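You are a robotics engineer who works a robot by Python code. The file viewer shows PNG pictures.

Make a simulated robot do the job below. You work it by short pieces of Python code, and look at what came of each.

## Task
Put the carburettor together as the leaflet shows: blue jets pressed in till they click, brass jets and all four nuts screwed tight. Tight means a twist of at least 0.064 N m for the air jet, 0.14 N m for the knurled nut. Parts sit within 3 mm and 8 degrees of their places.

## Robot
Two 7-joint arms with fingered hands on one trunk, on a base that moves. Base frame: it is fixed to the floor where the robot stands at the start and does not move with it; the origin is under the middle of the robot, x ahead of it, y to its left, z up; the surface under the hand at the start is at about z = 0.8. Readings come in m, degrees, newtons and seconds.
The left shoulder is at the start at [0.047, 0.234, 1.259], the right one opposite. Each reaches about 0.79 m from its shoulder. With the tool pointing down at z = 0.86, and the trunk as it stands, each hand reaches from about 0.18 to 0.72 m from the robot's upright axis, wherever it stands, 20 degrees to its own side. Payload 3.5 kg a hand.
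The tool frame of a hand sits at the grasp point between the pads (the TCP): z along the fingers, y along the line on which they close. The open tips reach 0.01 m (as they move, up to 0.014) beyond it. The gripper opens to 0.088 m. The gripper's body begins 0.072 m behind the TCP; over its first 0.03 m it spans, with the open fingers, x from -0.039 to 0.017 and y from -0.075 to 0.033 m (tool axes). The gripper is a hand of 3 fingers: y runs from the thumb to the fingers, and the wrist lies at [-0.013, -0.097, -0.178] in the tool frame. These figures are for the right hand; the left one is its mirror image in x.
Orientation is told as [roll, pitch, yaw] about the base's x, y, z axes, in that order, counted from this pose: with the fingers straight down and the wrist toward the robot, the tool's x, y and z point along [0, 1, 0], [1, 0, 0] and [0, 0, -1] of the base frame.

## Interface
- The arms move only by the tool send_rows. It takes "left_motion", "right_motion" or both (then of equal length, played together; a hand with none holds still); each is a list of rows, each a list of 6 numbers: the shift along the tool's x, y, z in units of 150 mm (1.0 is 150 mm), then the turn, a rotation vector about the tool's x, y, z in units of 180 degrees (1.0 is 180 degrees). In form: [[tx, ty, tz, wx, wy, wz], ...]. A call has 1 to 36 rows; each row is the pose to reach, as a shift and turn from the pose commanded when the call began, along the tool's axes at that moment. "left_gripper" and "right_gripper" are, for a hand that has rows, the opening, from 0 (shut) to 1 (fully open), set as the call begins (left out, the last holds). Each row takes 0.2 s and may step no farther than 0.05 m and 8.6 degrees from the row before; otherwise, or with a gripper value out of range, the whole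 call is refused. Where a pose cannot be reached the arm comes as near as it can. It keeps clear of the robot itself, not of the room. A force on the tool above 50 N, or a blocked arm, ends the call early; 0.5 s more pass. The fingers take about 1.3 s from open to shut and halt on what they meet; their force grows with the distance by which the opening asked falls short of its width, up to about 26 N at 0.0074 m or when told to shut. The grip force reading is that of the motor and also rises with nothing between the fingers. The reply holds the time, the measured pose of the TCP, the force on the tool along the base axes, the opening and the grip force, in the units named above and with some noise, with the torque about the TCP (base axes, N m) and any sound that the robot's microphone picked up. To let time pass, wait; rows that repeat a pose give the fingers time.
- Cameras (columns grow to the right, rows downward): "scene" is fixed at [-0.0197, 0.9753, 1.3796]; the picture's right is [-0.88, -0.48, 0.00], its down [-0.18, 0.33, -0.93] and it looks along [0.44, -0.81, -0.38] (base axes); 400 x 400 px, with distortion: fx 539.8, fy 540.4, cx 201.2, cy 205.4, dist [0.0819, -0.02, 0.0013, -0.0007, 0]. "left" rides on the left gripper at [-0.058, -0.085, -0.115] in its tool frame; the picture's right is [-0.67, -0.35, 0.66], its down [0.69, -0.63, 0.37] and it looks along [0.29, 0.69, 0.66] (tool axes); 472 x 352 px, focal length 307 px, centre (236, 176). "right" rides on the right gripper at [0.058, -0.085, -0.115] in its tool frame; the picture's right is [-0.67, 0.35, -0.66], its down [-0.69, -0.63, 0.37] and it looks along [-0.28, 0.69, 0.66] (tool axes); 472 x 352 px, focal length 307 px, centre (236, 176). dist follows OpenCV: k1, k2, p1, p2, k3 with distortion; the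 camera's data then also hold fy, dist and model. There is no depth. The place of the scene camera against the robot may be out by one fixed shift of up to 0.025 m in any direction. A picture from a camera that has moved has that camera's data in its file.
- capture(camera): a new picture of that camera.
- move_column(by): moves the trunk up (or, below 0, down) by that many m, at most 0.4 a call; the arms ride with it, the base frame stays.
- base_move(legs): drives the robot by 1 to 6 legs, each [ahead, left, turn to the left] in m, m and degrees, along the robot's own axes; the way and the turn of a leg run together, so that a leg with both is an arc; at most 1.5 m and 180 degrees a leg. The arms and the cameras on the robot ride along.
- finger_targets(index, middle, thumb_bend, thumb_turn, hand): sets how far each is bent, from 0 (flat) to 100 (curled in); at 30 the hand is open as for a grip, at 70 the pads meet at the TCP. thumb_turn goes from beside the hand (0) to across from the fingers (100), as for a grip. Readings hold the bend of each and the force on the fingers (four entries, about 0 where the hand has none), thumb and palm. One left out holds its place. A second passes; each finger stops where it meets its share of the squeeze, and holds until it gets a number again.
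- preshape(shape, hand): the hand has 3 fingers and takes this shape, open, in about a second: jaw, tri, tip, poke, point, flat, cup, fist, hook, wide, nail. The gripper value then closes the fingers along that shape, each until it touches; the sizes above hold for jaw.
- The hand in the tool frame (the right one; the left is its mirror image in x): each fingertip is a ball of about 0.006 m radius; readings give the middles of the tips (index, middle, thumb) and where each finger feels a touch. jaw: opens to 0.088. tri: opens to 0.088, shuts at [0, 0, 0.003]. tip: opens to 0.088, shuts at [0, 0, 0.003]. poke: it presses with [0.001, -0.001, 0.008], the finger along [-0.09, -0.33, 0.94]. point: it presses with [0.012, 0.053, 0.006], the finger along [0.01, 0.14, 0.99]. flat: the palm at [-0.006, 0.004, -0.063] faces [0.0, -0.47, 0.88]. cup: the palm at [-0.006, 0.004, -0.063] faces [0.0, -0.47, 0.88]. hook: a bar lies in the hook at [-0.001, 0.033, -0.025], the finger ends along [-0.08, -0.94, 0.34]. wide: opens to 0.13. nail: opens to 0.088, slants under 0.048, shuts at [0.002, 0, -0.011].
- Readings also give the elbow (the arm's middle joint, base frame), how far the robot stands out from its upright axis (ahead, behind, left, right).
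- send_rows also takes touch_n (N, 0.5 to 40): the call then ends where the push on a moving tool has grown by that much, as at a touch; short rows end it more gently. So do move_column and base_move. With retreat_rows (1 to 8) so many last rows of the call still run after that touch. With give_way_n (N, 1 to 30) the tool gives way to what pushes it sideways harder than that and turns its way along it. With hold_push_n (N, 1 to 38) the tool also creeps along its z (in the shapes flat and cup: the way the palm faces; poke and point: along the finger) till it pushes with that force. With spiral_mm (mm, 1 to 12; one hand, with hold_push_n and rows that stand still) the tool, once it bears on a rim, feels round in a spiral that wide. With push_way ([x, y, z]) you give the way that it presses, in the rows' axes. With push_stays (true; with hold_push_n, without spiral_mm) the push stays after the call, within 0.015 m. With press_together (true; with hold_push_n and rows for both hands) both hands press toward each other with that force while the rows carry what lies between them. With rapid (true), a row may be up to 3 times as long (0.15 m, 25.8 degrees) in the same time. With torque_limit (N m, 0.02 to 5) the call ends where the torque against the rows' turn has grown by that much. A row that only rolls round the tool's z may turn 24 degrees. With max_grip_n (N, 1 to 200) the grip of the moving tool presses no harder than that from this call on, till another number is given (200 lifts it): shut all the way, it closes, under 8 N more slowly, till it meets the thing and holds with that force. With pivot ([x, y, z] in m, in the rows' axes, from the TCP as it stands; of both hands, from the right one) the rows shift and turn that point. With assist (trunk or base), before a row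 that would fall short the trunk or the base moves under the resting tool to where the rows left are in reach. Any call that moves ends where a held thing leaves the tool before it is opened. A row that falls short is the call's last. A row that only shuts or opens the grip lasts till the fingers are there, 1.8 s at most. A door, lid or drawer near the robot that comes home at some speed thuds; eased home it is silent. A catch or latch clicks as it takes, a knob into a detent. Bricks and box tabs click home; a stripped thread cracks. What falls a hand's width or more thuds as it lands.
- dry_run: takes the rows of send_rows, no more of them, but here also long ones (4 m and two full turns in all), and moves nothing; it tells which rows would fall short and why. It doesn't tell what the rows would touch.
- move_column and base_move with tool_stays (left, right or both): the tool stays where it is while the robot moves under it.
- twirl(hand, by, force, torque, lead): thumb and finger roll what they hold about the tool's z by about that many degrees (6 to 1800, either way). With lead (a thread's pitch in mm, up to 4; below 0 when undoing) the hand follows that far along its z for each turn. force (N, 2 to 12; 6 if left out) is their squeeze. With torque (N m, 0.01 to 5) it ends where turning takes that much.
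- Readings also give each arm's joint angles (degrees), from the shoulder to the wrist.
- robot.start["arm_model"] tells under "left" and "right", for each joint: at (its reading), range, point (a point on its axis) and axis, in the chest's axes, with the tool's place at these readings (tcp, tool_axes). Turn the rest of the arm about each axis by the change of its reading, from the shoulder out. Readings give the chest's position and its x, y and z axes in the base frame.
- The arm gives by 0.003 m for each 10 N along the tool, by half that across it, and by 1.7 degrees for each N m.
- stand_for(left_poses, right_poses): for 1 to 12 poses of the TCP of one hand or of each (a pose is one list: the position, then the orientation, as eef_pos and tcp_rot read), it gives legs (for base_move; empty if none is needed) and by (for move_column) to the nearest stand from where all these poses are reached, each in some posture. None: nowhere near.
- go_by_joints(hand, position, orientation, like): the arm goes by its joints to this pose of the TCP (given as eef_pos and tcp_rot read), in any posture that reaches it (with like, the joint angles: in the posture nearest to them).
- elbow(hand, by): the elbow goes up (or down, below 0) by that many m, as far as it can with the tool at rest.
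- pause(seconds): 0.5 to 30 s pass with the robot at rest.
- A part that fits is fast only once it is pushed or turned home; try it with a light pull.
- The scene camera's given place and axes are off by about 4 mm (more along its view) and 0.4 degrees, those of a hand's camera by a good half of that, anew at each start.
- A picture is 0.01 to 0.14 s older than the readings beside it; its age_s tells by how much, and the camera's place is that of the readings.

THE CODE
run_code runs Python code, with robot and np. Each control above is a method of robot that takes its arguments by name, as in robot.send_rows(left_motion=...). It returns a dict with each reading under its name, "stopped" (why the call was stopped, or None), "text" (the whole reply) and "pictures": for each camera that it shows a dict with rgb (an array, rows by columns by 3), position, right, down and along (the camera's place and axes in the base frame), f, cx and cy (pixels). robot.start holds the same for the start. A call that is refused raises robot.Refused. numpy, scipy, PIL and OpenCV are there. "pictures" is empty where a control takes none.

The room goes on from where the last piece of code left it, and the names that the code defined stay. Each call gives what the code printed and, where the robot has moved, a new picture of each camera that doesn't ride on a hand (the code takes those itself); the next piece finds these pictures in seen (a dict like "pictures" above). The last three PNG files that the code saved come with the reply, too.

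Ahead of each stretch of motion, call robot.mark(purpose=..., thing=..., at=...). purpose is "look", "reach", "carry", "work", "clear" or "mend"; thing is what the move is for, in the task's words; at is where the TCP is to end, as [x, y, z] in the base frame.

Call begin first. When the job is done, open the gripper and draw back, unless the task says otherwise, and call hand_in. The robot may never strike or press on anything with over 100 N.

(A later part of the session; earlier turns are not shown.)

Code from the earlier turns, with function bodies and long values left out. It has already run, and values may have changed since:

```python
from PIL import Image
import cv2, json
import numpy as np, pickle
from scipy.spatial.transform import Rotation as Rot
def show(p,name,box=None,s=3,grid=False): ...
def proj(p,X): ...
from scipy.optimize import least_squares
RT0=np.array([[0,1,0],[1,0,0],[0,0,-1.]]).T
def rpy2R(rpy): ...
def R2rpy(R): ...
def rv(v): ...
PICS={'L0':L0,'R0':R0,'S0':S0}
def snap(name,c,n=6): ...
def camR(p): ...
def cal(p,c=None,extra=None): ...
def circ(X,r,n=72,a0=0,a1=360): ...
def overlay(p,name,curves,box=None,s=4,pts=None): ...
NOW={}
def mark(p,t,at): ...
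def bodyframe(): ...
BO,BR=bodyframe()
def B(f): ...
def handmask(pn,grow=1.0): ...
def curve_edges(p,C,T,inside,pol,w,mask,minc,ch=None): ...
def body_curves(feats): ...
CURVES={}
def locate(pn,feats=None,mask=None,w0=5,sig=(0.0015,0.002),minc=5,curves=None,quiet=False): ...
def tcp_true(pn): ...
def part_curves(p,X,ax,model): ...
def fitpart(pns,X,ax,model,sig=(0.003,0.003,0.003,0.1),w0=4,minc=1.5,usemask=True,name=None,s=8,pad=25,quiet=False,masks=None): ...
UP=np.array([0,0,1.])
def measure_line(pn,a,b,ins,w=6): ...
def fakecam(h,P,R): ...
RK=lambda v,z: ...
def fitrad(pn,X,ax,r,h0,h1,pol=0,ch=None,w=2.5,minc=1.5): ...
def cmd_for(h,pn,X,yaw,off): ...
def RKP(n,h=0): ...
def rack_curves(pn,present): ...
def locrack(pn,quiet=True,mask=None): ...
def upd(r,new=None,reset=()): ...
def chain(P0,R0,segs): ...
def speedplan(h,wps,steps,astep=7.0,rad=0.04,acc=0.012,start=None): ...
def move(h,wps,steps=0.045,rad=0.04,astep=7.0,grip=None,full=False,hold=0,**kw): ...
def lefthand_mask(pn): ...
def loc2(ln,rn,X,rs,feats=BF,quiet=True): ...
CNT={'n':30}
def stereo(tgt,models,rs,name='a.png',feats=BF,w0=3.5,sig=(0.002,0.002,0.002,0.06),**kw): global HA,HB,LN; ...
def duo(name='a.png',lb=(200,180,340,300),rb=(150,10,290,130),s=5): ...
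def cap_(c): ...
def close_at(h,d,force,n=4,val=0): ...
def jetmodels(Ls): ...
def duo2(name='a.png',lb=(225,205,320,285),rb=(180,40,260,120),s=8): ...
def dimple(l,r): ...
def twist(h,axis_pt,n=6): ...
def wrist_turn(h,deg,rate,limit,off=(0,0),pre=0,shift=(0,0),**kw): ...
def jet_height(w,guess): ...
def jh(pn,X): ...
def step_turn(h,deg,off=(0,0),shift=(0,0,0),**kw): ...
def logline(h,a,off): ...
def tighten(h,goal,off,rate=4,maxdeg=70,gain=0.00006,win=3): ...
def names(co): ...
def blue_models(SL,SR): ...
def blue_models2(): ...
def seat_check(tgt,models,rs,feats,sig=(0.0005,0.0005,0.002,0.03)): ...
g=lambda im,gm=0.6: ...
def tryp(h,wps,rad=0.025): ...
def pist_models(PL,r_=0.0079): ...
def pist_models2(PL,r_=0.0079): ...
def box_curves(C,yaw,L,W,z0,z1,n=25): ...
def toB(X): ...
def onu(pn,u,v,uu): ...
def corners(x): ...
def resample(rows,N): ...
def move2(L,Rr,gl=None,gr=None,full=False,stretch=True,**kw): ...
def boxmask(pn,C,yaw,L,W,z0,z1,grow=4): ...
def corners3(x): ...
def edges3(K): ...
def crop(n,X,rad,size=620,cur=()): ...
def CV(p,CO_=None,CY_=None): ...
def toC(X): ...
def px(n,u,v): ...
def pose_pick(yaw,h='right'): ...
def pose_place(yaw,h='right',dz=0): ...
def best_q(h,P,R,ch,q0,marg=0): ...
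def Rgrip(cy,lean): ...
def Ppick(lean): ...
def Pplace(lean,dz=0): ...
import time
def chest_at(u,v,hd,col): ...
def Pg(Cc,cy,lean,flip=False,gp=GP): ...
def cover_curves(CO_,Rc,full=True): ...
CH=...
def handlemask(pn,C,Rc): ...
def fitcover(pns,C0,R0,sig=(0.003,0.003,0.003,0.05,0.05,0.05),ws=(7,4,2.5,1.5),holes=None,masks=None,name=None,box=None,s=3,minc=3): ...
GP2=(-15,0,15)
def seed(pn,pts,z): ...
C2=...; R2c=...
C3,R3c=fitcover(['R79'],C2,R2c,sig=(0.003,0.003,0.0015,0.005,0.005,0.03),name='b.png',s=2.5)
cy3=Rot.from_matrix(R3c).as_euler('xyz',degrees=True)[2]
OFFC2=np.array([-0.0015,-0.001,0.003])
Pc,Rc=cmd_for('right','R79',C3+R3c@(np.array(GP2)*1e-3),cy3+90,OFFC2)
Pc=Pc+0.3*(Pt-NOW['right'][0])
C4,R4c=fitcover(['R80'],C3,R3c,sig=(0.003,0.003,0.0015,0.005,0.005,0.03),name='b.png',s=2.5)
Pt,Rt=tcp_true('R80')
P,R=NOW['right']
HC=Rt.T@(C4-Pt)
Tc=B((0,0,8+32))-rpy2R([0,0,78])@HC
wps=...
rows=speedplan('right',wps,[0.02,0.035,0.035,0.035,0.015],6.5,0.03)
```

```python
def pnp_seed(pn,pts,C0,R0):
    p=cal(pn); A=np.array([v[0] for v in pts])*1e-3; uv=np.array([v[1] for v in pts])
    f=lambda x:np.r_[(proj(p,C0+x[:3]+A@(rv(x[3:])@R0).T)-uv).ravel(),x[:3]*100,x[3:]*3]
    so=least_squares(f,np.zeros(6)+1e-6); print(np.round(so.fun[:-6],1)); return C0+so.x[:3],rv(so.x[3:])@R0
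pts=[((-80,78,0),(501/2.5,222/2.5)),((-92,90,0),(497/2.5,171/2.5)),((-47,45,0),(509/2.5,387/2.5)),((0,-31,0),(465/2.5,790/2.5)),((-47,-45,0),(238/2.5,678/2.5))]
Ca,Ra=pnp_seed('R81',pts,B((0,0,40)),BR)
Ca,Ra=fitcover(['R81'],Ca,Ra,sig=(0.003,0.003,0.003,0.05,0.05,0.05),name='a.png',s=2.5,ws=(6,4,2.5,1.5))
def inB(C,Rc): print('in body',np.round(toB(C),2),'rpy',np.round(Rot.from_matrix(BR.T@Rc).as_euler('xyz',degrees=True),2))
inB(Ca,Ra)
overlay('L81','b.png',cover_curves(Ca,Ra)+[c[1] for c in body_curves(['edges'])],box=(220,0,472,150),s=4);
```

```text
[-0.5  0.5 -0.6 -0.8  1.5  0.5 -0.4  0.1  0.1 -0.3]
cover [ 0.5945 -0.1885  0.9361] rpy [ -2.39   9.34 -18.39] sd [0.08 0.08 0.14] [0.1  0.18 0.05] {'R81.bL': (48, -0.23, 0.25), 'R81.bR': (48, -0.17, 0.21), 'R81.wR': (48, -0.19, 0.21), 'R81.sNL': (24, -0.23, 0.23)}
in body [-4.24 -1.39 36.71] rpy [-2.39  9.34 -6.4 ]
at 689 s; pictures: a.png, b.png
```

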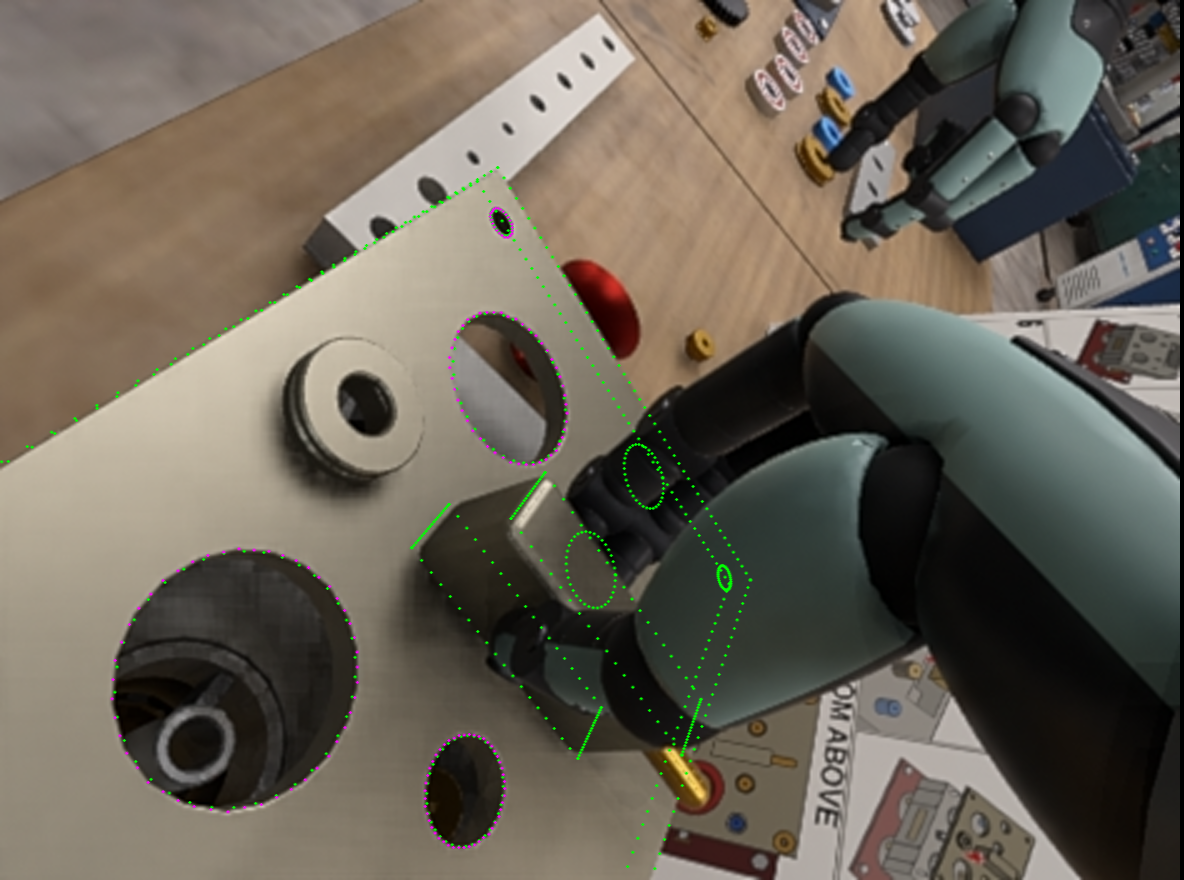

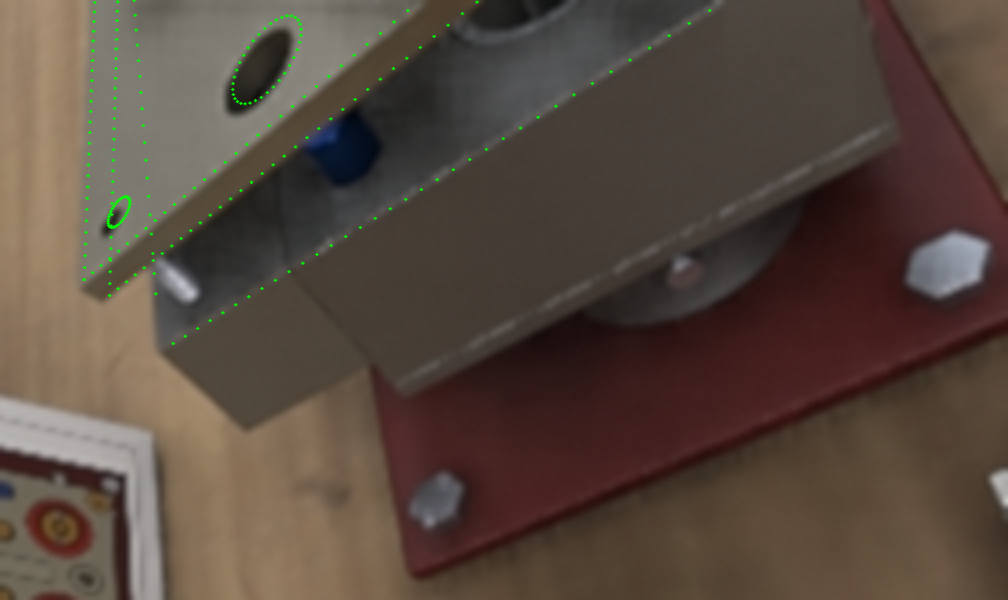

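```python
KEY=np.array([B((u,v,z)) for u,v,z in [(58,90,0),(-92,90,0),(58,-90,30),(-92,-90,30),(-92,90,30),(58,90,30),(46,78,10),(-80,78,10)]])
for uvz,yw in [((20,165,55),-88),((30,165,50),-95),((45,170,45),-100),((40,170,40),-105),((30,160,40),-100)]:
    p=fakecam('left',B(uvz),rpy2R([0,0,yw])); print(uvz,yw,np.round(proj(p,KEY)).tolist())
```

```text
(20, 165, 55) -88 [[238.0, 186.0], [424.0, 61.0], [191.0, 47.0], [305.0, -72.0], [410.0, 27.0], [212.0, 173.0], [239.0, 163.0], [390.0, 54.0]]
(30, 165, 50) -95 [[236.0, 187.0], [409.0, 43.0], [176.0, 60.0], [278.0, -60.0], [394.0, 8.0], [209.0, 173.0], [235.0, 163.0], [375.0, 39.0]]
(45, 170, 45) -100 [[238.0, 176.0], [401.0, 18.0], [167.0, 61.0], [263.0, -60.0], [385.0, -20.0], [211.0, 160.0], [235.0, 151.0], [368.0, 17.0]]
(40, 170, 40) -105 [[224.0, 185.0], [371.0, 23.0], [149.0, 78.0], [236.0, -41.0], [352.0, -12.0], [196.0, 171.0], [220.0, 160.0], [339.0, 23.0]]
(30, 160, 40) -100 [[225.0, 195.0], [389.0, 37.0], [157.0, 72.0], [252.0, -49.0], [371.0, 1.0], [195.0, 181.0], [222.0, 169.0], [355.0, 35.0]]
at 689 s; pictures: none, as the robot has not moved
```

```python
PLv=B((8,192,58)); p=fakecam('left',PLv,rpy2R([0,0,-84])); print(np.round(proj(p,KEY)).tolist())
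def cover_cmd(pn,C,Rc,Ct,Rt_=None,gain=1.0):
    Pt,Rt=tcp_true(pn); Pc,Rcm=NOW['right']; Rt_=BR if Rt_ is None else Rt_
    D=rv(gain*Rot.from_matrix(Rt_@Rc.T).as_rotvec()); return Pc+(np.array(Ct)+D@(Pt-C)-Pt),D@Rcm
Pc,Rc=cover_cmd('R81',Ca,Ra,B((0,0,37))); print(Pc-NOW['right'][0],R2rpy(Rc))
r=move2(([(PLv,-84)],0.025,7,0.02),([(NOW['right'][0]*0.6+Pc*0.4+[0,0,0.003],rv(0.4*Rot.from_matrix(Rc@NOW['right'][1].T).as_rotvec())@NOW['right'][1]),(Pc,Rc)],0.015,5,0.005),full=True)
snap('R82','right'); snap('L82','left')
Cb,Rb=fitcover(['R82'],*(lambda Pt,Rt,P1,R1:(P1+R1@Rt.T@(Ca-Pt),R1@Rt.T@Ra))(*tcp_true('R81'),*tcp_true('R82')),name='a.png',s=2.5,ws=(8,5,3,1.5)); inB(Cb,Rb)
overlay('L82','b.png',cover_curves(Cb,Rb)+[c[1] for c in body_curves(['edges'])],box=(170,0,472,200),s=4);
```

```text
[[230.0, 163.0], [401.0, 53.0], [195.0, 30.0], [306.0, -82.0], [385.0, 20.0], [206.0, 149.0], [231.0, 141.0], [370.0, 44.0]]
[ 0.0003 -0.0011 -0.0022] [-9.5479 -1.3425 84.3173]
t 691.5 stop None | left cmd [ 0.6462 -0.0021  0.9573] rpy [ -0.1   0.  -84. ] meas-cmd [-1.6 -0.8 -0. ] F [-0.4, 0.0, 0.4] M [-0.02, 0.02, 0.0] open 0.0277 gf 0.1 ff [0.0, 0.1, 0.0, 0.0, 0.1, 0.0]
   q [ 54.  65. -34. 114. 122. -84.  -2.] elbow [0.4735, 0.3162, 1.0696] tips [[-0.0011, 0.0215, 0.0039], [0.0082, -0.0035, -0.0395], [0.0003, -0.0212, 0.0026]] bend [56.0, 93.0, 57.0, 100.0]
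t 691.5 stop None | right cmd [ 0.5832 -0.1842  0.9555] rpy [-9.5 -1.3 84.3] meas-cmd [0.1 0.9 0.4] F [-0.6, 0.1, -5.6] M [-0.01, -0.01, 0.02] open 0.0108 gf 19.8 ff [12.1, 5.1, 0.0, 0.0, 17.1, 0.0]
   q [  57.   34.  -35.  122.  100. -101.   17.] elbow [0.4582, -0.5112, 0.9884] tips [[0.0056, 0.011, 0.0036], [-0.0091, 0.0115, 0.0036], [0.0007, -0.0143, 0.0024]] bend [66.0, 66.0, 63.0, 100.0]
   > right_touch: [[0.0062, 0.0076, 0.0025], [-0.0093, 0.0081, 0.0032], [0.0012, -0.0099, 0.003]]
cover [ 0.5966 -0.1873  0.9338] rpy [-0.84  5.58 -6.94] sd [0.08 0.09 0.12] [0.1  0.14 0.06] {'R82.bL': (48, -0.22, 0.23), 'R82.bR': (48, -0.23, 0.26), 'R82.wR': (48, -0.04, 0.13), 'R82.iL': (12, -0.22, 0.25), 'R82.sNL': (24, -0.22, 0.22)}
in body [-2.38  0.23 34.51] rpy [-0.84  5.58  5.05]
at 692 s; pictures: scene, a.png, b.png
```

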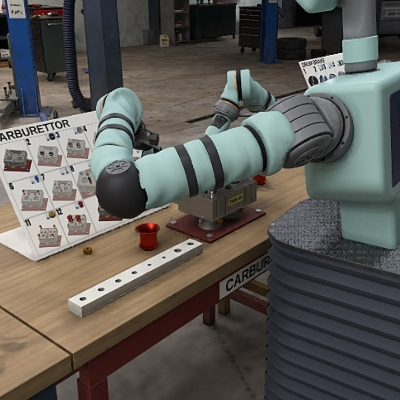

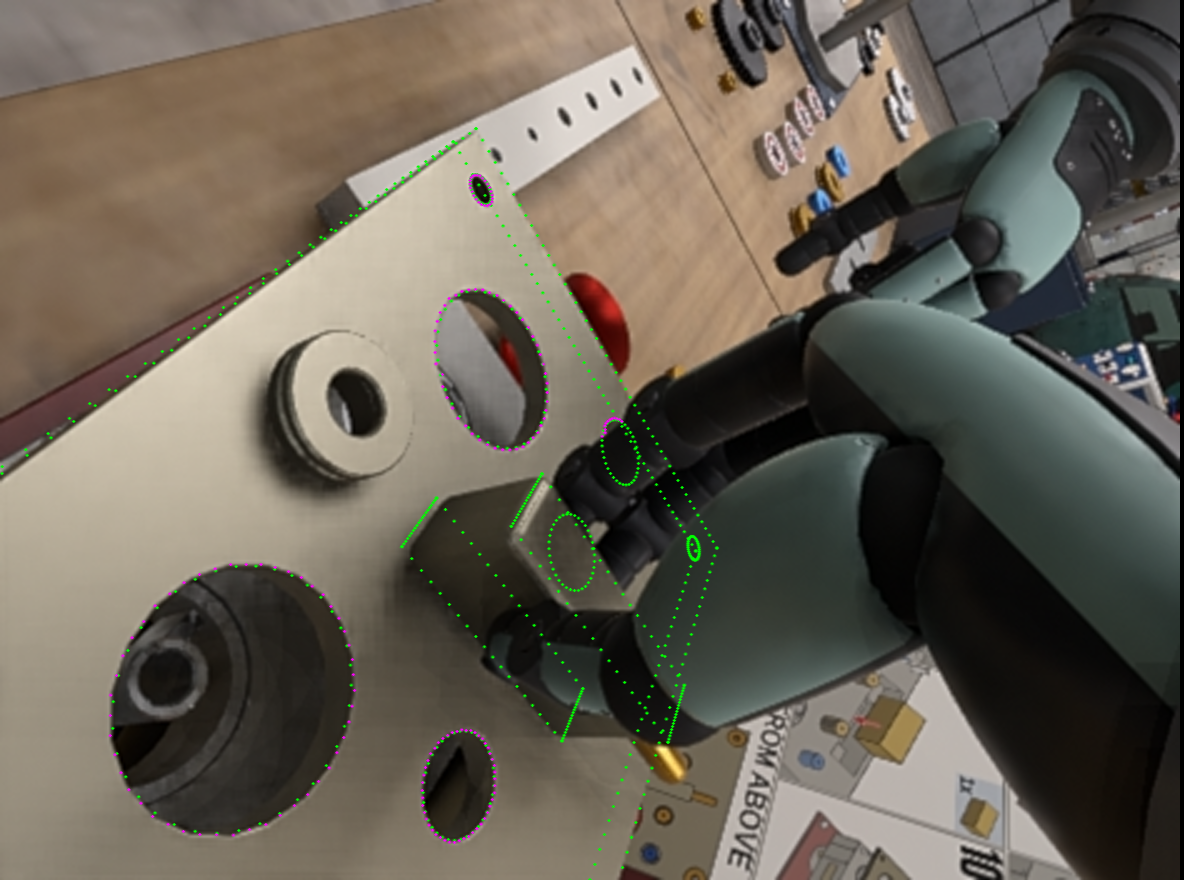

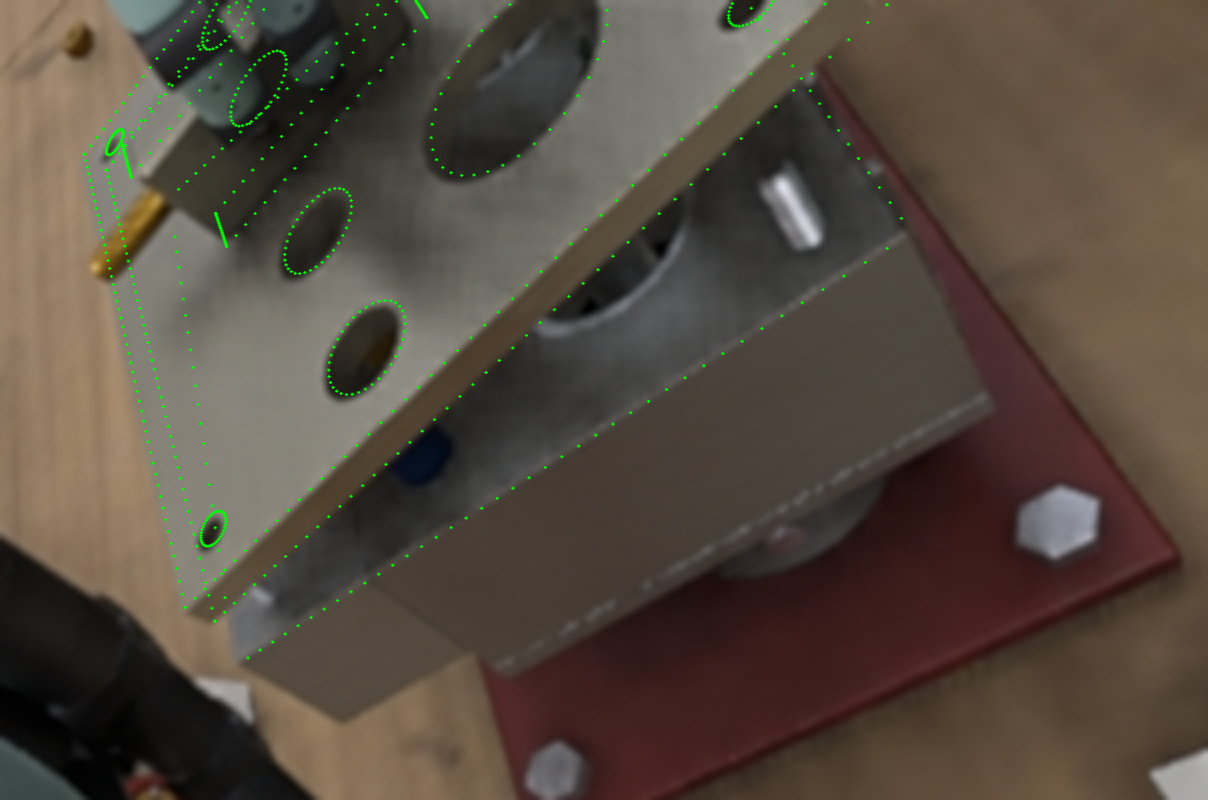

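```python
print({k:[c[0] for c in CURVES[k]()] for k in CURVES})
# venturi tube tops from earlier pictures
TUBE={}
for k,pns in (('boreR',['R62','R64','L64','L66']),('boreL',['R70','R71','L73','L64'])):
    for n in pns:
        if 'adj' not in PICS[n]: locate(n,feats=['boreL','boreR','edges','chamber'],quiet=True)
    X,_=fitpart(pns,B(k),UP,[('c',0.0036,0.014,0,360,1)],sig=(0.001,0.001,0.002,0.0005),usemask=True,name='a.png' if k=='boreR' else 'b.png',w0=2.5,pad=12); TUBE[k]=X+[0,0,0.014]; print(k,toB(TUBE[k]))
X,_=fitpart(['L82'],B('studNL'),UP,[('s',0.003,0.002,0.013,1,-1),('s',0.003,0.002,0.013,-1,-1),('c',0.003,0,-70,70,-1)],sig=(0.002,0.002,0.0001,0.0005),usemask=False,name='c.png',w0=2.5,pad=12); print(toB(X))
```

```text
{'edges': ['left', 'right', 'near', 'far'], 'chamber': ['chn', 'chf', 'chL', 'chR']}
part [ 0.5449 -0.2224  0.8984] tilt [ 0. -0.] sd [0.09 0.09 0.11] [0.03 0.03] [(22, -0.04), (23, -0.24), (18, -0.03), (14, -0.09)]
boreR [-45.6789 -44.8205  13.094 ]
part [ 0.5629 -0.1333  0.8981] tilt [-0. -0.] sd [0.07 0.1  0.08] [0.03 0.03] [(15, 0.01), (14, -0.28), (26, -0.13), (18, -0.13)]
boreL [-46.648   46.0904  12.7809]
part [ 0.5367 -0.0963  0.8993] tilt [-0.  0.] sd [0.07 0.19 0.1 ] [0.03 0.03] [(2, 0.76), (13, 0.04), (10, 0.0)]
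[-79.9028  76.8229   0.0023]
at 692 s; pictures: a.png, b.png, c.png
```

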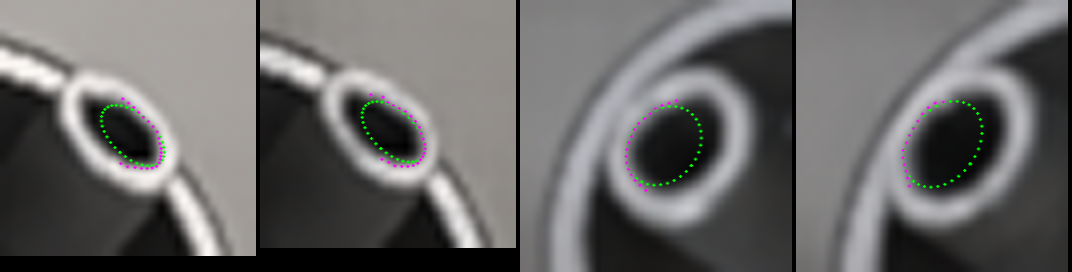

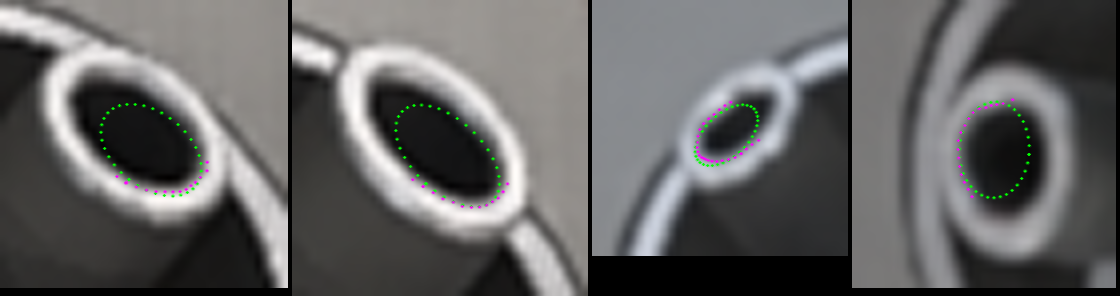

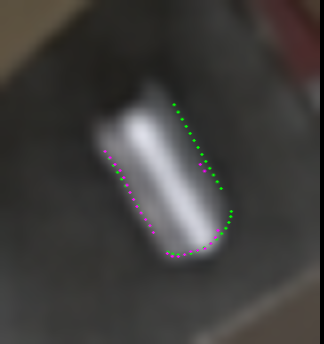

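```python
for k,pns in (('boreR',['R62','R64','L64','L66']),('boreL',['R70','R71','L73','L64'])):
    X,_=fitpart(pns,B(k),UP,[('c',0.0045,0.014,0,360,1)],sig=(0.001,0.001,0.002,0.0005),usemask=True,w0=2.5,pad=12); TUBE[k]=X+[0,0,0.014]; print(k,toB(TUBE[k]))
def covermask(pn,C,Rc,open_holes=(),grow=2):
    p=cal(pn); m=np.zeros(p['rgb'].shape[:2],np.uint8); f=lambda q:proj(p,C+(np.array(q,float)*1e-3)@Rc.T)
    cv2.fillConvexPoly(m,cv2.convexHull(np.round(f([(u,v,z) for u in (58,-92) for v in (90,-90) for z in (0,-8)])).astype(np.int32)),255)
    a=np.linspace(0,2*np.pi,36)
    for k in open_holes:
        u,v,r_=CH[k]; hs=[]
        for z in (0,-8):
            h=np.zeros_like(m); cv2.fillPoly(h,[np.round(f(np.c_[u+r_*np.cos(a),v+r_*np.sin(a),0*a+z])).astype(np.int32)],255); hs.append(h>0)
        m[hs[0]&hs[1]]=0
    return cv2.dilate(m,np.ones((2*grow+1,)*2))>0
def circ_curve(name,X,r_,pol,n=36):
    C=circ(X,r_,n); return (name,C,np.cross([0,0,1.],C-X)/r_,X,pol)
def stud_curves(pn,k):
    return [(k,C,Tn,ins,pol) for C,Tn,ins,pol,ch in part_curves(cal(pn),B(k),UP,[('s',0.003,0.002,0.013,1,-1),('s',0.003,0.002,0.013,-1,-1),('c',0.003,0,-70,70,-1)])]
def cover_state(C0,R0,name='a.png',ws=(7,4,2.5,1.5)):
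    CNT['n']+=1; ln,rn=f"Lc{CNT['n']}",f"Rc{CNT['n']}"; snap(ln,'left',6); snap(rn,'right',6)
    C,Rc=fitcover([rn],C0,R0,ws=ws)
    locate(ln,curves=body_curves(['edges'])+stud_curves(ln,'studNL'),mask=covermask(ln,C,Rc,grow=3),quiet=False,w0=4)
    locate(rn,curves=[circ_curve('tube',TUBE['boreR'],0.0045,1),circ_curve('boreR',B('boreR'),0.0216,1,60)],mask=covermask(rn,C,Rc,('bR',)),quiet=False,w0=5,minc=2,sig=(0.0015,0.0012))
    C,Rc=fitcover([rn],C,Rc,ws=(5,3,1.5)); print('  right only',end=' '); inB(C,Rc)
    C,Rc=fitcover([ln,rn],C,Rc,ws=(4,2.5,1.5),minc=2,holes=[k for k in CH]); inB(C,Rc)
    for k in ('sFL','sFR','sNL','sNR'): print('   ',k,np.round(toB(C+Rc@(np.array([*CH[k][:2],-8])*1e-3))-[*CH[k][:2],0],1),end='')
    print()
    ims=[overlay(ln,None,cover_curves(C,Rc)+[c[1] for c in body_curves(['edges'])],box=(170,0,430,200),s=4),overlay(rn,None,cover_curves(C,Rc)+[circ(TUBE['boreR'],0.0045,30),circ(B('boreR'),0.0216,60)],box=(0,30,300,352),s=2.5)]
    H=max(i.shape[0] for i in ims); Image.fromarray(g(np.hstack([np.pad(i,((0,H-i.shape[0]),(0,4),(0,0))) for i in ims]),0.75)).save(name)
    return C,Rc,rn
Cb,Rb,RN=cover_state(Cb,Rb)
```

```text
part [ 0.5438 -0.2223  0.8981] tilt [-0.  0.] sd [0.08 0.06 0.07] [0.03 0.03] [(36, -0.1), (36, -0.17), (34, -0.13), (36, -0.48)]
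boreR [-46.8272 -44.9918  12.7815]
part [ 0.5613 -0.1331  0.8983] tilt [-0. -0.] sd [0.06 0.07 0.06] [0.03 0.03] [(24, -0.15), (24, -0.07), (36, 0.11), (36, -0.27)]
boreL [-48.1526  45.9082  12.9642]
cover [ 0.5966 -0.1873  0.9338] rpy [-0.84  5.59 -6.94] sd [0.08 0.09 0.12] [0.1  0.13 0.05] {'Rc53.bL': (48, -0.23, 0.23), 'Rc53.bR': (48, -0.23, 0.27), 'Rc53.wR': (48, -0.05, 0.11), 'Rc53.iL': (12, -0.2, 0.26), 'Rc53.sNL': (24, -0.22, 0.22)}
Lc53 cam adj mm [ 1.83 -0.45  0.07] deg [0.   0.04 0.1 ] {'left': (27, 0.09), 'studNL': (5, 0.22)}
Rc53 cam adj mm [ 2.77  1.4  -1.93] deg [-0.01  0.01 -0.  ] {'tube': (23, 0.22), 'boreR': (23, 0.2)}
cover [ 0.5994 -0.186   0.9319] rpy [-0.86  5.6  -6.95] sd [0.08 0.09 0.12] [0.1  0.13 0.05] {'Rc53.bL': (48, -0.23, 0.23), 'Rc53.bR': (48, -0.22, 0.27), 'Rc53.wR': (48, -0.04, 0.11), 'Rc53.iL': (12, -0.2, 0.25), 'Rc53.sNL': (24, -0.22, 0.22)}
  right only in body [ 0.03  2.14 32.56] rpy [-0.86  5.6   5.04]
cover [ 0.5991 -0.1863  0.9327] rpy [-0.46  4.49 -7.17] sd [0.09 0.1  0.12] [0.13 0.1  0.07] {'Lc53.wL': (27, -0.07, 0.96), 'Lc53.iL': (36, -0.7, 1.28), 'Lc53.sFL': (24, 0.03, 0.08), 'Rc53.bL': (48, 0.04, 0.25), 'Rc53.bR': (37, -1.04, 1.18), 'Rc53.wR': (41, 0.14, 0.19), 'Rc53.iL': (9, -0.49, 0.49), 'Rc53.sNL': (24, -0.25, 0.25)}
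in body [-0.13  1.77 33.39] rpy [-0.46  4.49  4.82]
    sFL [-7.7  5.2 21.2]    sFR [ 5.6  5.8 22.4]    sNL [-6.8 -5.3 31.1]    sNR [ 6.4 -4.8 32.3]
at 692 s; pictures: a.png
```

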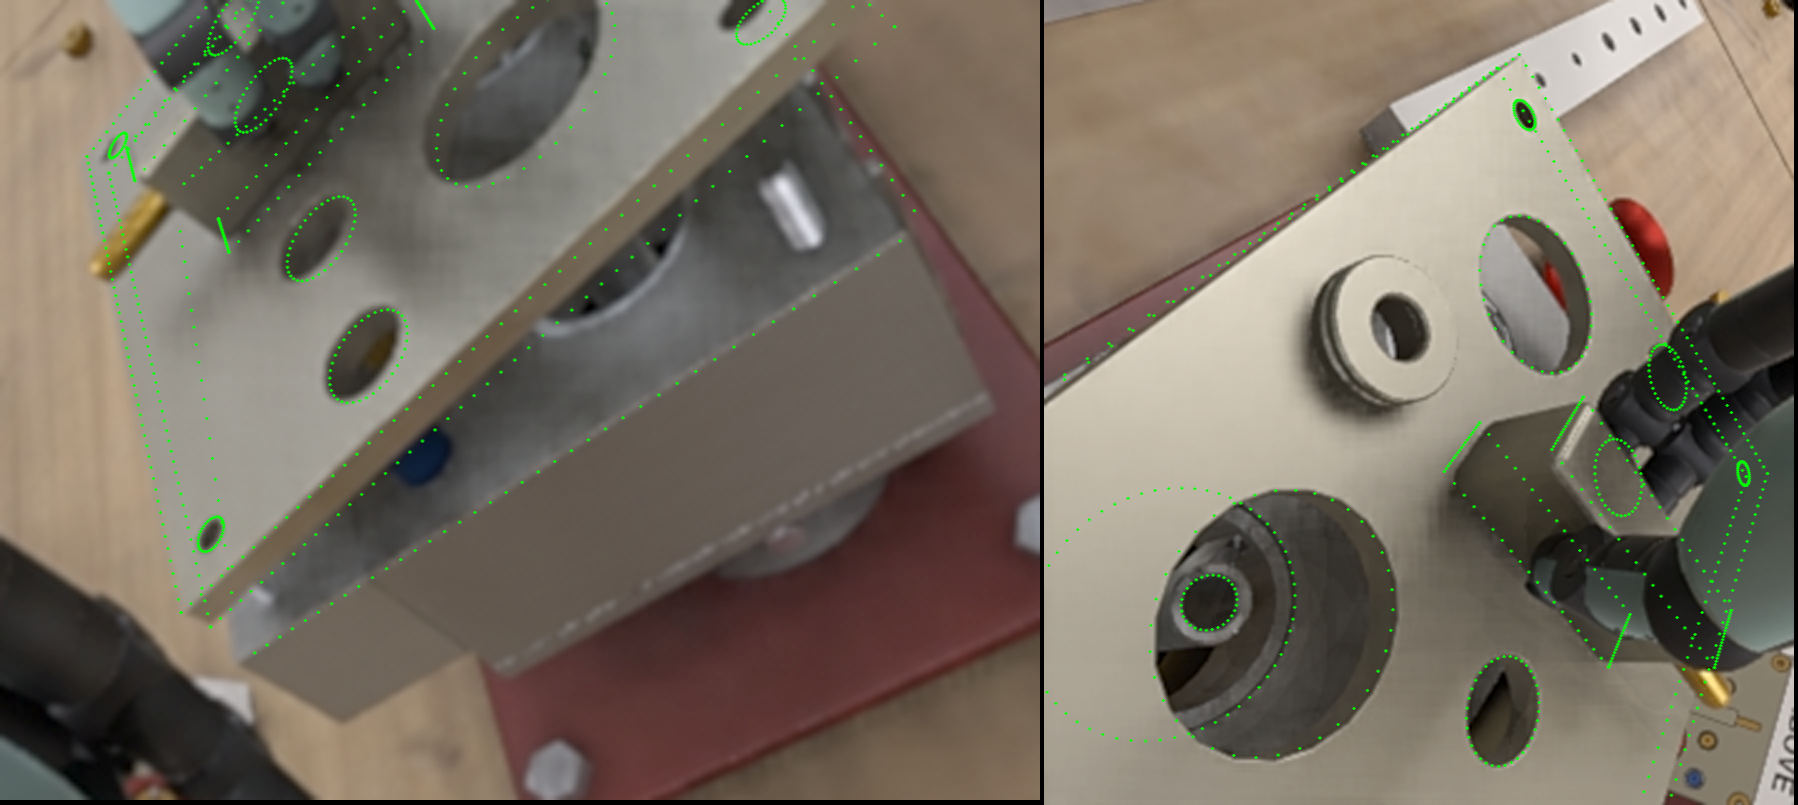

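```python
def Lc_(a,b,ins,n=40):
    a,b=np.array(a,float)*1e-3,np.array(b,float)*1e-3; C=a+(b-a)*np.linspace(0,1,n)[:,None]; return C,np.tile((b-a)/np.linalg.norm(b-a),(n,1)),C+np.array(ins,float)*0.003
def Cc_(u,v,z,r_,n=40):
    a=np.linspace(0,2*np.pi,n,endpoint=False); return np.c_[u+r_*np.cos(a),v+r_*np.sin(a),0*a+z]*1e-3,np.c_[-np.sin(a),np.cos(a),0*a],np.array([u,v,z])*1e-3
def bundle(ln,rn,C0,R0,ws=(6,4,2.5,1.5),name='a.png',bodyL=True,quiet=False):
    raw=[PICS[ln],PICS[rn]]; sp=np.r_[[0.004]*3,[0.06]*3,[0.0014]*3,[0.0017]*3,[0.0014]*3,[0.0017]*3]; x=np.zeros(18)+1e-6
    pose=lambda x:(C0+x[:3]*sp[:3],rv(x[3:6]*sp[3:6])@R0); cams=lambda x:[cal(raw[j],None,x[6+6*j:12+6*j]*sp[6+6*j:12+6*j]) for j in (0,1)]
    cur=[]
    for k,(u,v,r_) in CH.items():
        for j in (0,1): cur.append((j,'C',k,*Cc_(u,v,0,r_+0.1,48 if r_>5 else 20),1,True))
    cur+=[(0,'C','cleft',*Lc_((-90,90,0),(56,90,0),(0,-1,0)),-1,False),(1,'C','cnear',*Lc_((-92,-88,0),(-92,88,0),(1,0,0)),-1,False)]
    cur+=[(0,'B','left',*Lc_((-90,90,0),(56,90,0),(0,-1,0)),0,False),(0,'B','near',*Lc_((-92,0,0),(-92,89,0),(1,0,0)),0,False),(0,'B','far',*Lc_((58,30,0),(58,89,0),(-1,0,0),20),0,False),(0,'B','vnear',*Lc_((-92,90,-3),(-92,90,-44),(1,0,0),20),0,False),(0,'B','vfar',*Lc_((58,90,-3),(58,90,-28),(-1,0,0),15),0,False)]
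    for nm,C,Tn,ins,pol in stud_curves(ln,'studNL'): cur.append((0,'B','stud',(C-BO)@BR,Tn@BR,(ins-BO)@BR,pol,False))
    tb=toB(TUBE['boreR']); cur+=[(1,'B','tube',*Cc_(*tb,4.55),1,True),(1,'B','tubeo',*Cc_(*tb,6.6),-1,True),(1,'B','bore',*Cc_(-47,-45,0,21.6,70),1,False)]
    for w in ws:
        C,Rc=pose(x); ps=cams(x); D=[]
        for j,n in enumerate((ln,rn)): PICS[n]['adj']=x[6+6*j:12+6*j]*sp[6+6*j:12+6*j]
        mk={}
        for j,n in enumerate((ln,rn)):
            hm=handmask(n); mk[j,'C']=hm|handlemask(n,C,Rc); mk[j,'B']=hm|covermask(n,C,Rc,('bR',) if j else (),grow=2)
        for j,fr,k,L,Tn,ins,pol,cl in cur:
            O,Q=(C,Rc) if fr=='C' else (BO,BR)
            e,ii,nn=curve_edges(ps[j],O+L@Q.T,Tn@Q.T,O+ins@Q.T,pol,w,mk[j,fr],1.5)
            if len(ii)>=5: D.append((j,fr,k,L[ii],e,nn,cl and len(ii)>0.7*len(L)))
        s_=0.15*w
        def dd(x):
            C,Rc=pose(x); ps=cams(x); out=[]
            for j,fr,k,L,e,nn,cl in D:
                O,Q=(C,Rc) if fr=='C' else (BO,BR); d=((proj(ps[j],O+L@Q.T)-e)*nn).sum(1); out.append(d-0.7*np.clip(np.median(d),-0.6,0.6) if cl else d)
            return out
        def fn(x): d=np.concatenate(dd(x))/s_; return np.r_[np.sign(d)*np.sqrt(np.log1p(d*d)+1e-12)*s_/0.6,x]
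        so=least_squares(fn,x,max_nfev=25); x=so.x
    for j,n in enumerate((ln,rn)): PICS[n]['adj']=x[6+6*j:12+6*j]*sp[6+6*j:12+6*j]
    C,Rc=pose(x); sd=np.sqrt(np.diag(np.linalg.inv(so.jac.T@so.jac)))*sp
    if not quiet: print({f"{'LR'[d[0]]}.{d[2]}":(len(e),round(float(np.median(abs(e))),2)) for d,e in zip(D,dd(x))})
    print('adj',[np.round(camR(raw[j])@PICS[n]['adj'][:3]*1e3,1).tolist() for j,n in enumerate((ln,rn))],'sd',np.round(sd[:3]*1e3,2),np.round(np.degrees(sd[3:6]),2)); inB(C,Rc)
    for k in ('sFL','sFR','sNL','sNR'): print('   ',k,np.round(toB(C+Rc@(np.array([*CH[k][:2],-8])*1e-3))-[*CH[k][:2],0],1),end='')
    print()
    ims=[overlay(n,None,[(C+L@Rc.T if fr=='C' else BO+L@BR.T) for jj,fr,k,L,e,nn,cl in D if jj==j],box=b,s=s2,pts=np.vstack([d[4] for d in D if d[0]==j])) for j,(n,b,s2) in enumerate(((ln,(170,0,430,200),4),(rn,(0,30,300,352),2.5)))]
    H=max(i.shape[0] for i in ims); Image.fromarray(g(np.hstack([np.pad(i,((0,H-i.shape[0]),(0,4),(0,0))) for i in ims]),0.75)).save(name)
    return C,Rc
t0=time.time(); Cb,Rb=bundle('Lc53','Rc53',np.array([0.5975,-0.187,0.9333]),rpy2R([0,0,0])@RT0.T@Rot.from_euler('xyz',[-0.84,5.59,-6.94],degrees=True).as_matrix()); print(time.time()-t0)
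```

```text
{'L.bL': (37, 0.11), 'R.bL': (47, 0.2), 'R.bR': (48, 0.34), 'L.wL': (48, 0.13), 'R.wR': (48, 0.19), 'L.iL': (48, 0.1), 'R.iL': (12, 0.15), 'L.sFL': (20, 0.05), 'L.sNL': (10, 0.32), 'R.sNL': (20, 0.08), 'L.cleft': (38, 0.14), 'R.cnear': (30, 0.38), 'L.left': (32, 0.5), 'L.near': (19, 0.89), 'L.vnear': (20, 0.15), 'L.vfar': (15, 0.05), 'L.stud': (11, 0.13), 'R.tube': (21, 0.87), 'R.tubeo': (37, 0.28), 'R.bore': (26, 0.34)}
adj [[0.3, 1.3, 0.3], [1.6, 0.6, 0.3]] sd [0.09 0.12 0.2 ] [0.11 0.12 0.07]
in body [-0.69  1.76 33.94] rpy [-0.65  5.74  5.37]
    sFL [-9.3  5.5 20.5]    sFR [ 5.5  6.2 22.3]    sNL [-8.1 -6.2 33.1]    sNR [ 6.7 -5.5 34.9]
7.9499831199646
at 692 s; pictures: a.png
```

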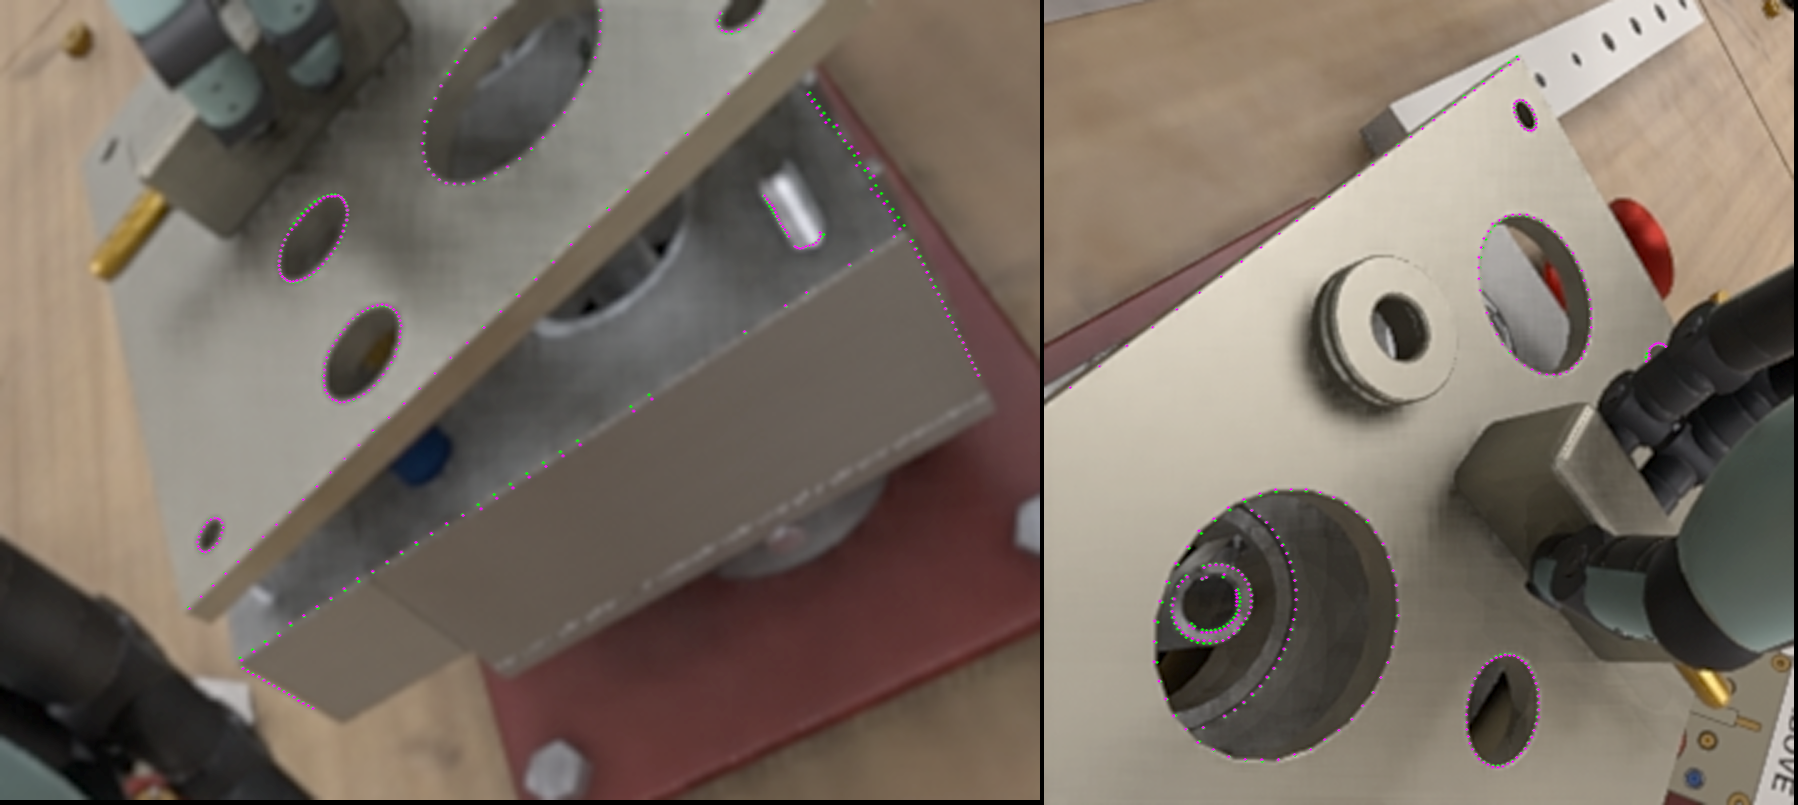

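```python
def cover_step(C,Rc,rn,zfar,gy=1.0,gp=0.5,gr=1.0,step=0.008,astep=5,**kw):
    e=Rot.from_matrix(BR.T@Rc).as_euler('xyz',degrees=True); Rt_=BR@Rot.from_euler('xyz',[e[0]*(1-gr),e[1]*(1-gp),e[2]*(1-gy)],degrees=True).as_matrix()
    Rfin=BR@Rot.from_euler('xyz',[0,e[1]*(1-gp),0],degrees=True).as_matrix()
    Ct=B((45.8,0,zfar))-Rfin@np.array([0.046,0,-0.008]); G=np.array([-0.015,0,0.015]); Ct=Ct+Rfin@G-Rt_@G
    Pc,Rcm=cover_cmd(rn,C,Rc,Ct,Rt_); print('move',np.round((Pc-NOW['right'][0])*1e3,1),np.round(R2rpy(Rcm),1))
    r=move('right',[(Pc,Rcm)],step,astep=astep,**kw); return Ct,Rfin
def cover_look(C,Rc,**kw):
    CNT['n']+=1; ln,rn=f"Lc{CNT['n']}",f"Rc{CNT['n']}"; snap(ln,'left',6); snap(rn,'right',6)
    best=None
    C1,R1=fitcover([rn],C,Rc,ws=(12,8,5,3,1.5))
    C1,R1=bundle(ln,rn,C1,R1,**kw); return C1,R1,rn
Ct,Rt_=cover_step(Cb,Rb,'Rc53',22.5,gy=0.85,gp=0.4,full=True)
Cb,Rb,RN=cover_look(Ct,Rt_)
```

```text
move [ 0.1 -0.7 -1.3] [-11.9  -2.   79.8]
t 693.2 stop None | right cmd [ 0.5833 -0.1848  0.9542] rpy [-11.9  -2.   79.8] meas-cmd [-0.1  1.6 -0.5] F [-1.0, -0.4, -4.7] M [0.04, 0.03, 0.03] open 0.0099 gf 19.8 ff [12.8, 6.2, 0.0, 0.0, 19.1, 0.0]
   q [  55.   34.  -35.  125.   94. -101.   21.] elbow [0.4513, -0.506, 0.9761] tips [[0.0062, 0.0105, 0.0034], [-0.0087, 0.012, 0.0042], [-0.001, -0.0134, 0.0022]] bend [67.0, 64.0, 63.0, 100.0]
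   > right_touch: [[0.0053, 0.0068, 0.0035], [-0.0088, 0.0096, 0.0039], [-0.0015, -0.0114, 0.0036]]
cover [ 0.6015 -0.1873  0.9302] rpy [ -1.99   8.45 -12.33] sd [0.18 0.13 0.18] [0.15 0.2  0.11] {'Rc54.bR': (5, 0.11, 0.12), 'Rc54.wR': (48, 0.08, 0.15), 'Rc54.iL': (9, 0.5, 0.81), 'Rc54.sNL': (20, -0.11, 0.3)}
{'L.bL': (15, 0.54), 'R.bL': (7, 0.51), 'R.bR': (15, 0.37), 'L.wL': (23, 0.57), 'R.wR': (48, 0.12), 'L.iL': (8, 0.84), 'R.iL': (7, 0.27), 'L.sFL': (16, 0.19), 'R.sNL': (11, 0.43), 'L.cleft': (17, 0.58), 'R.cnear': (9, 0.88), 'L.left': (32, 0.14), 'L.near': (12, 0.8), 'L.vnear': (20, 0.26), 'L.vfar': (15, 0.03), 'L.stud': (10, 0.11), 'R.tube': (11, 0.39), 'R.tubeo': (14, 0.18), 'R.bore': (18, 0.18)}
adj [[0.1, 1.1, 0.0], [2.9, 1.5, -0.1]] sd [0.16 0.18 0.22] [0.16 0.17 0.13]
in body [ 3.8   3.01 31.3 ] rpy [-2.63  9.    0.42]
    sFL [ 0.8  2.9 12.7]    sFR [ 3.1  3.1 19.8]    sNL [ 2.4  2.  32.4]    sNR [ 4.7  2.1 39.5]
at 693 s; pictures: scene, a.png
```

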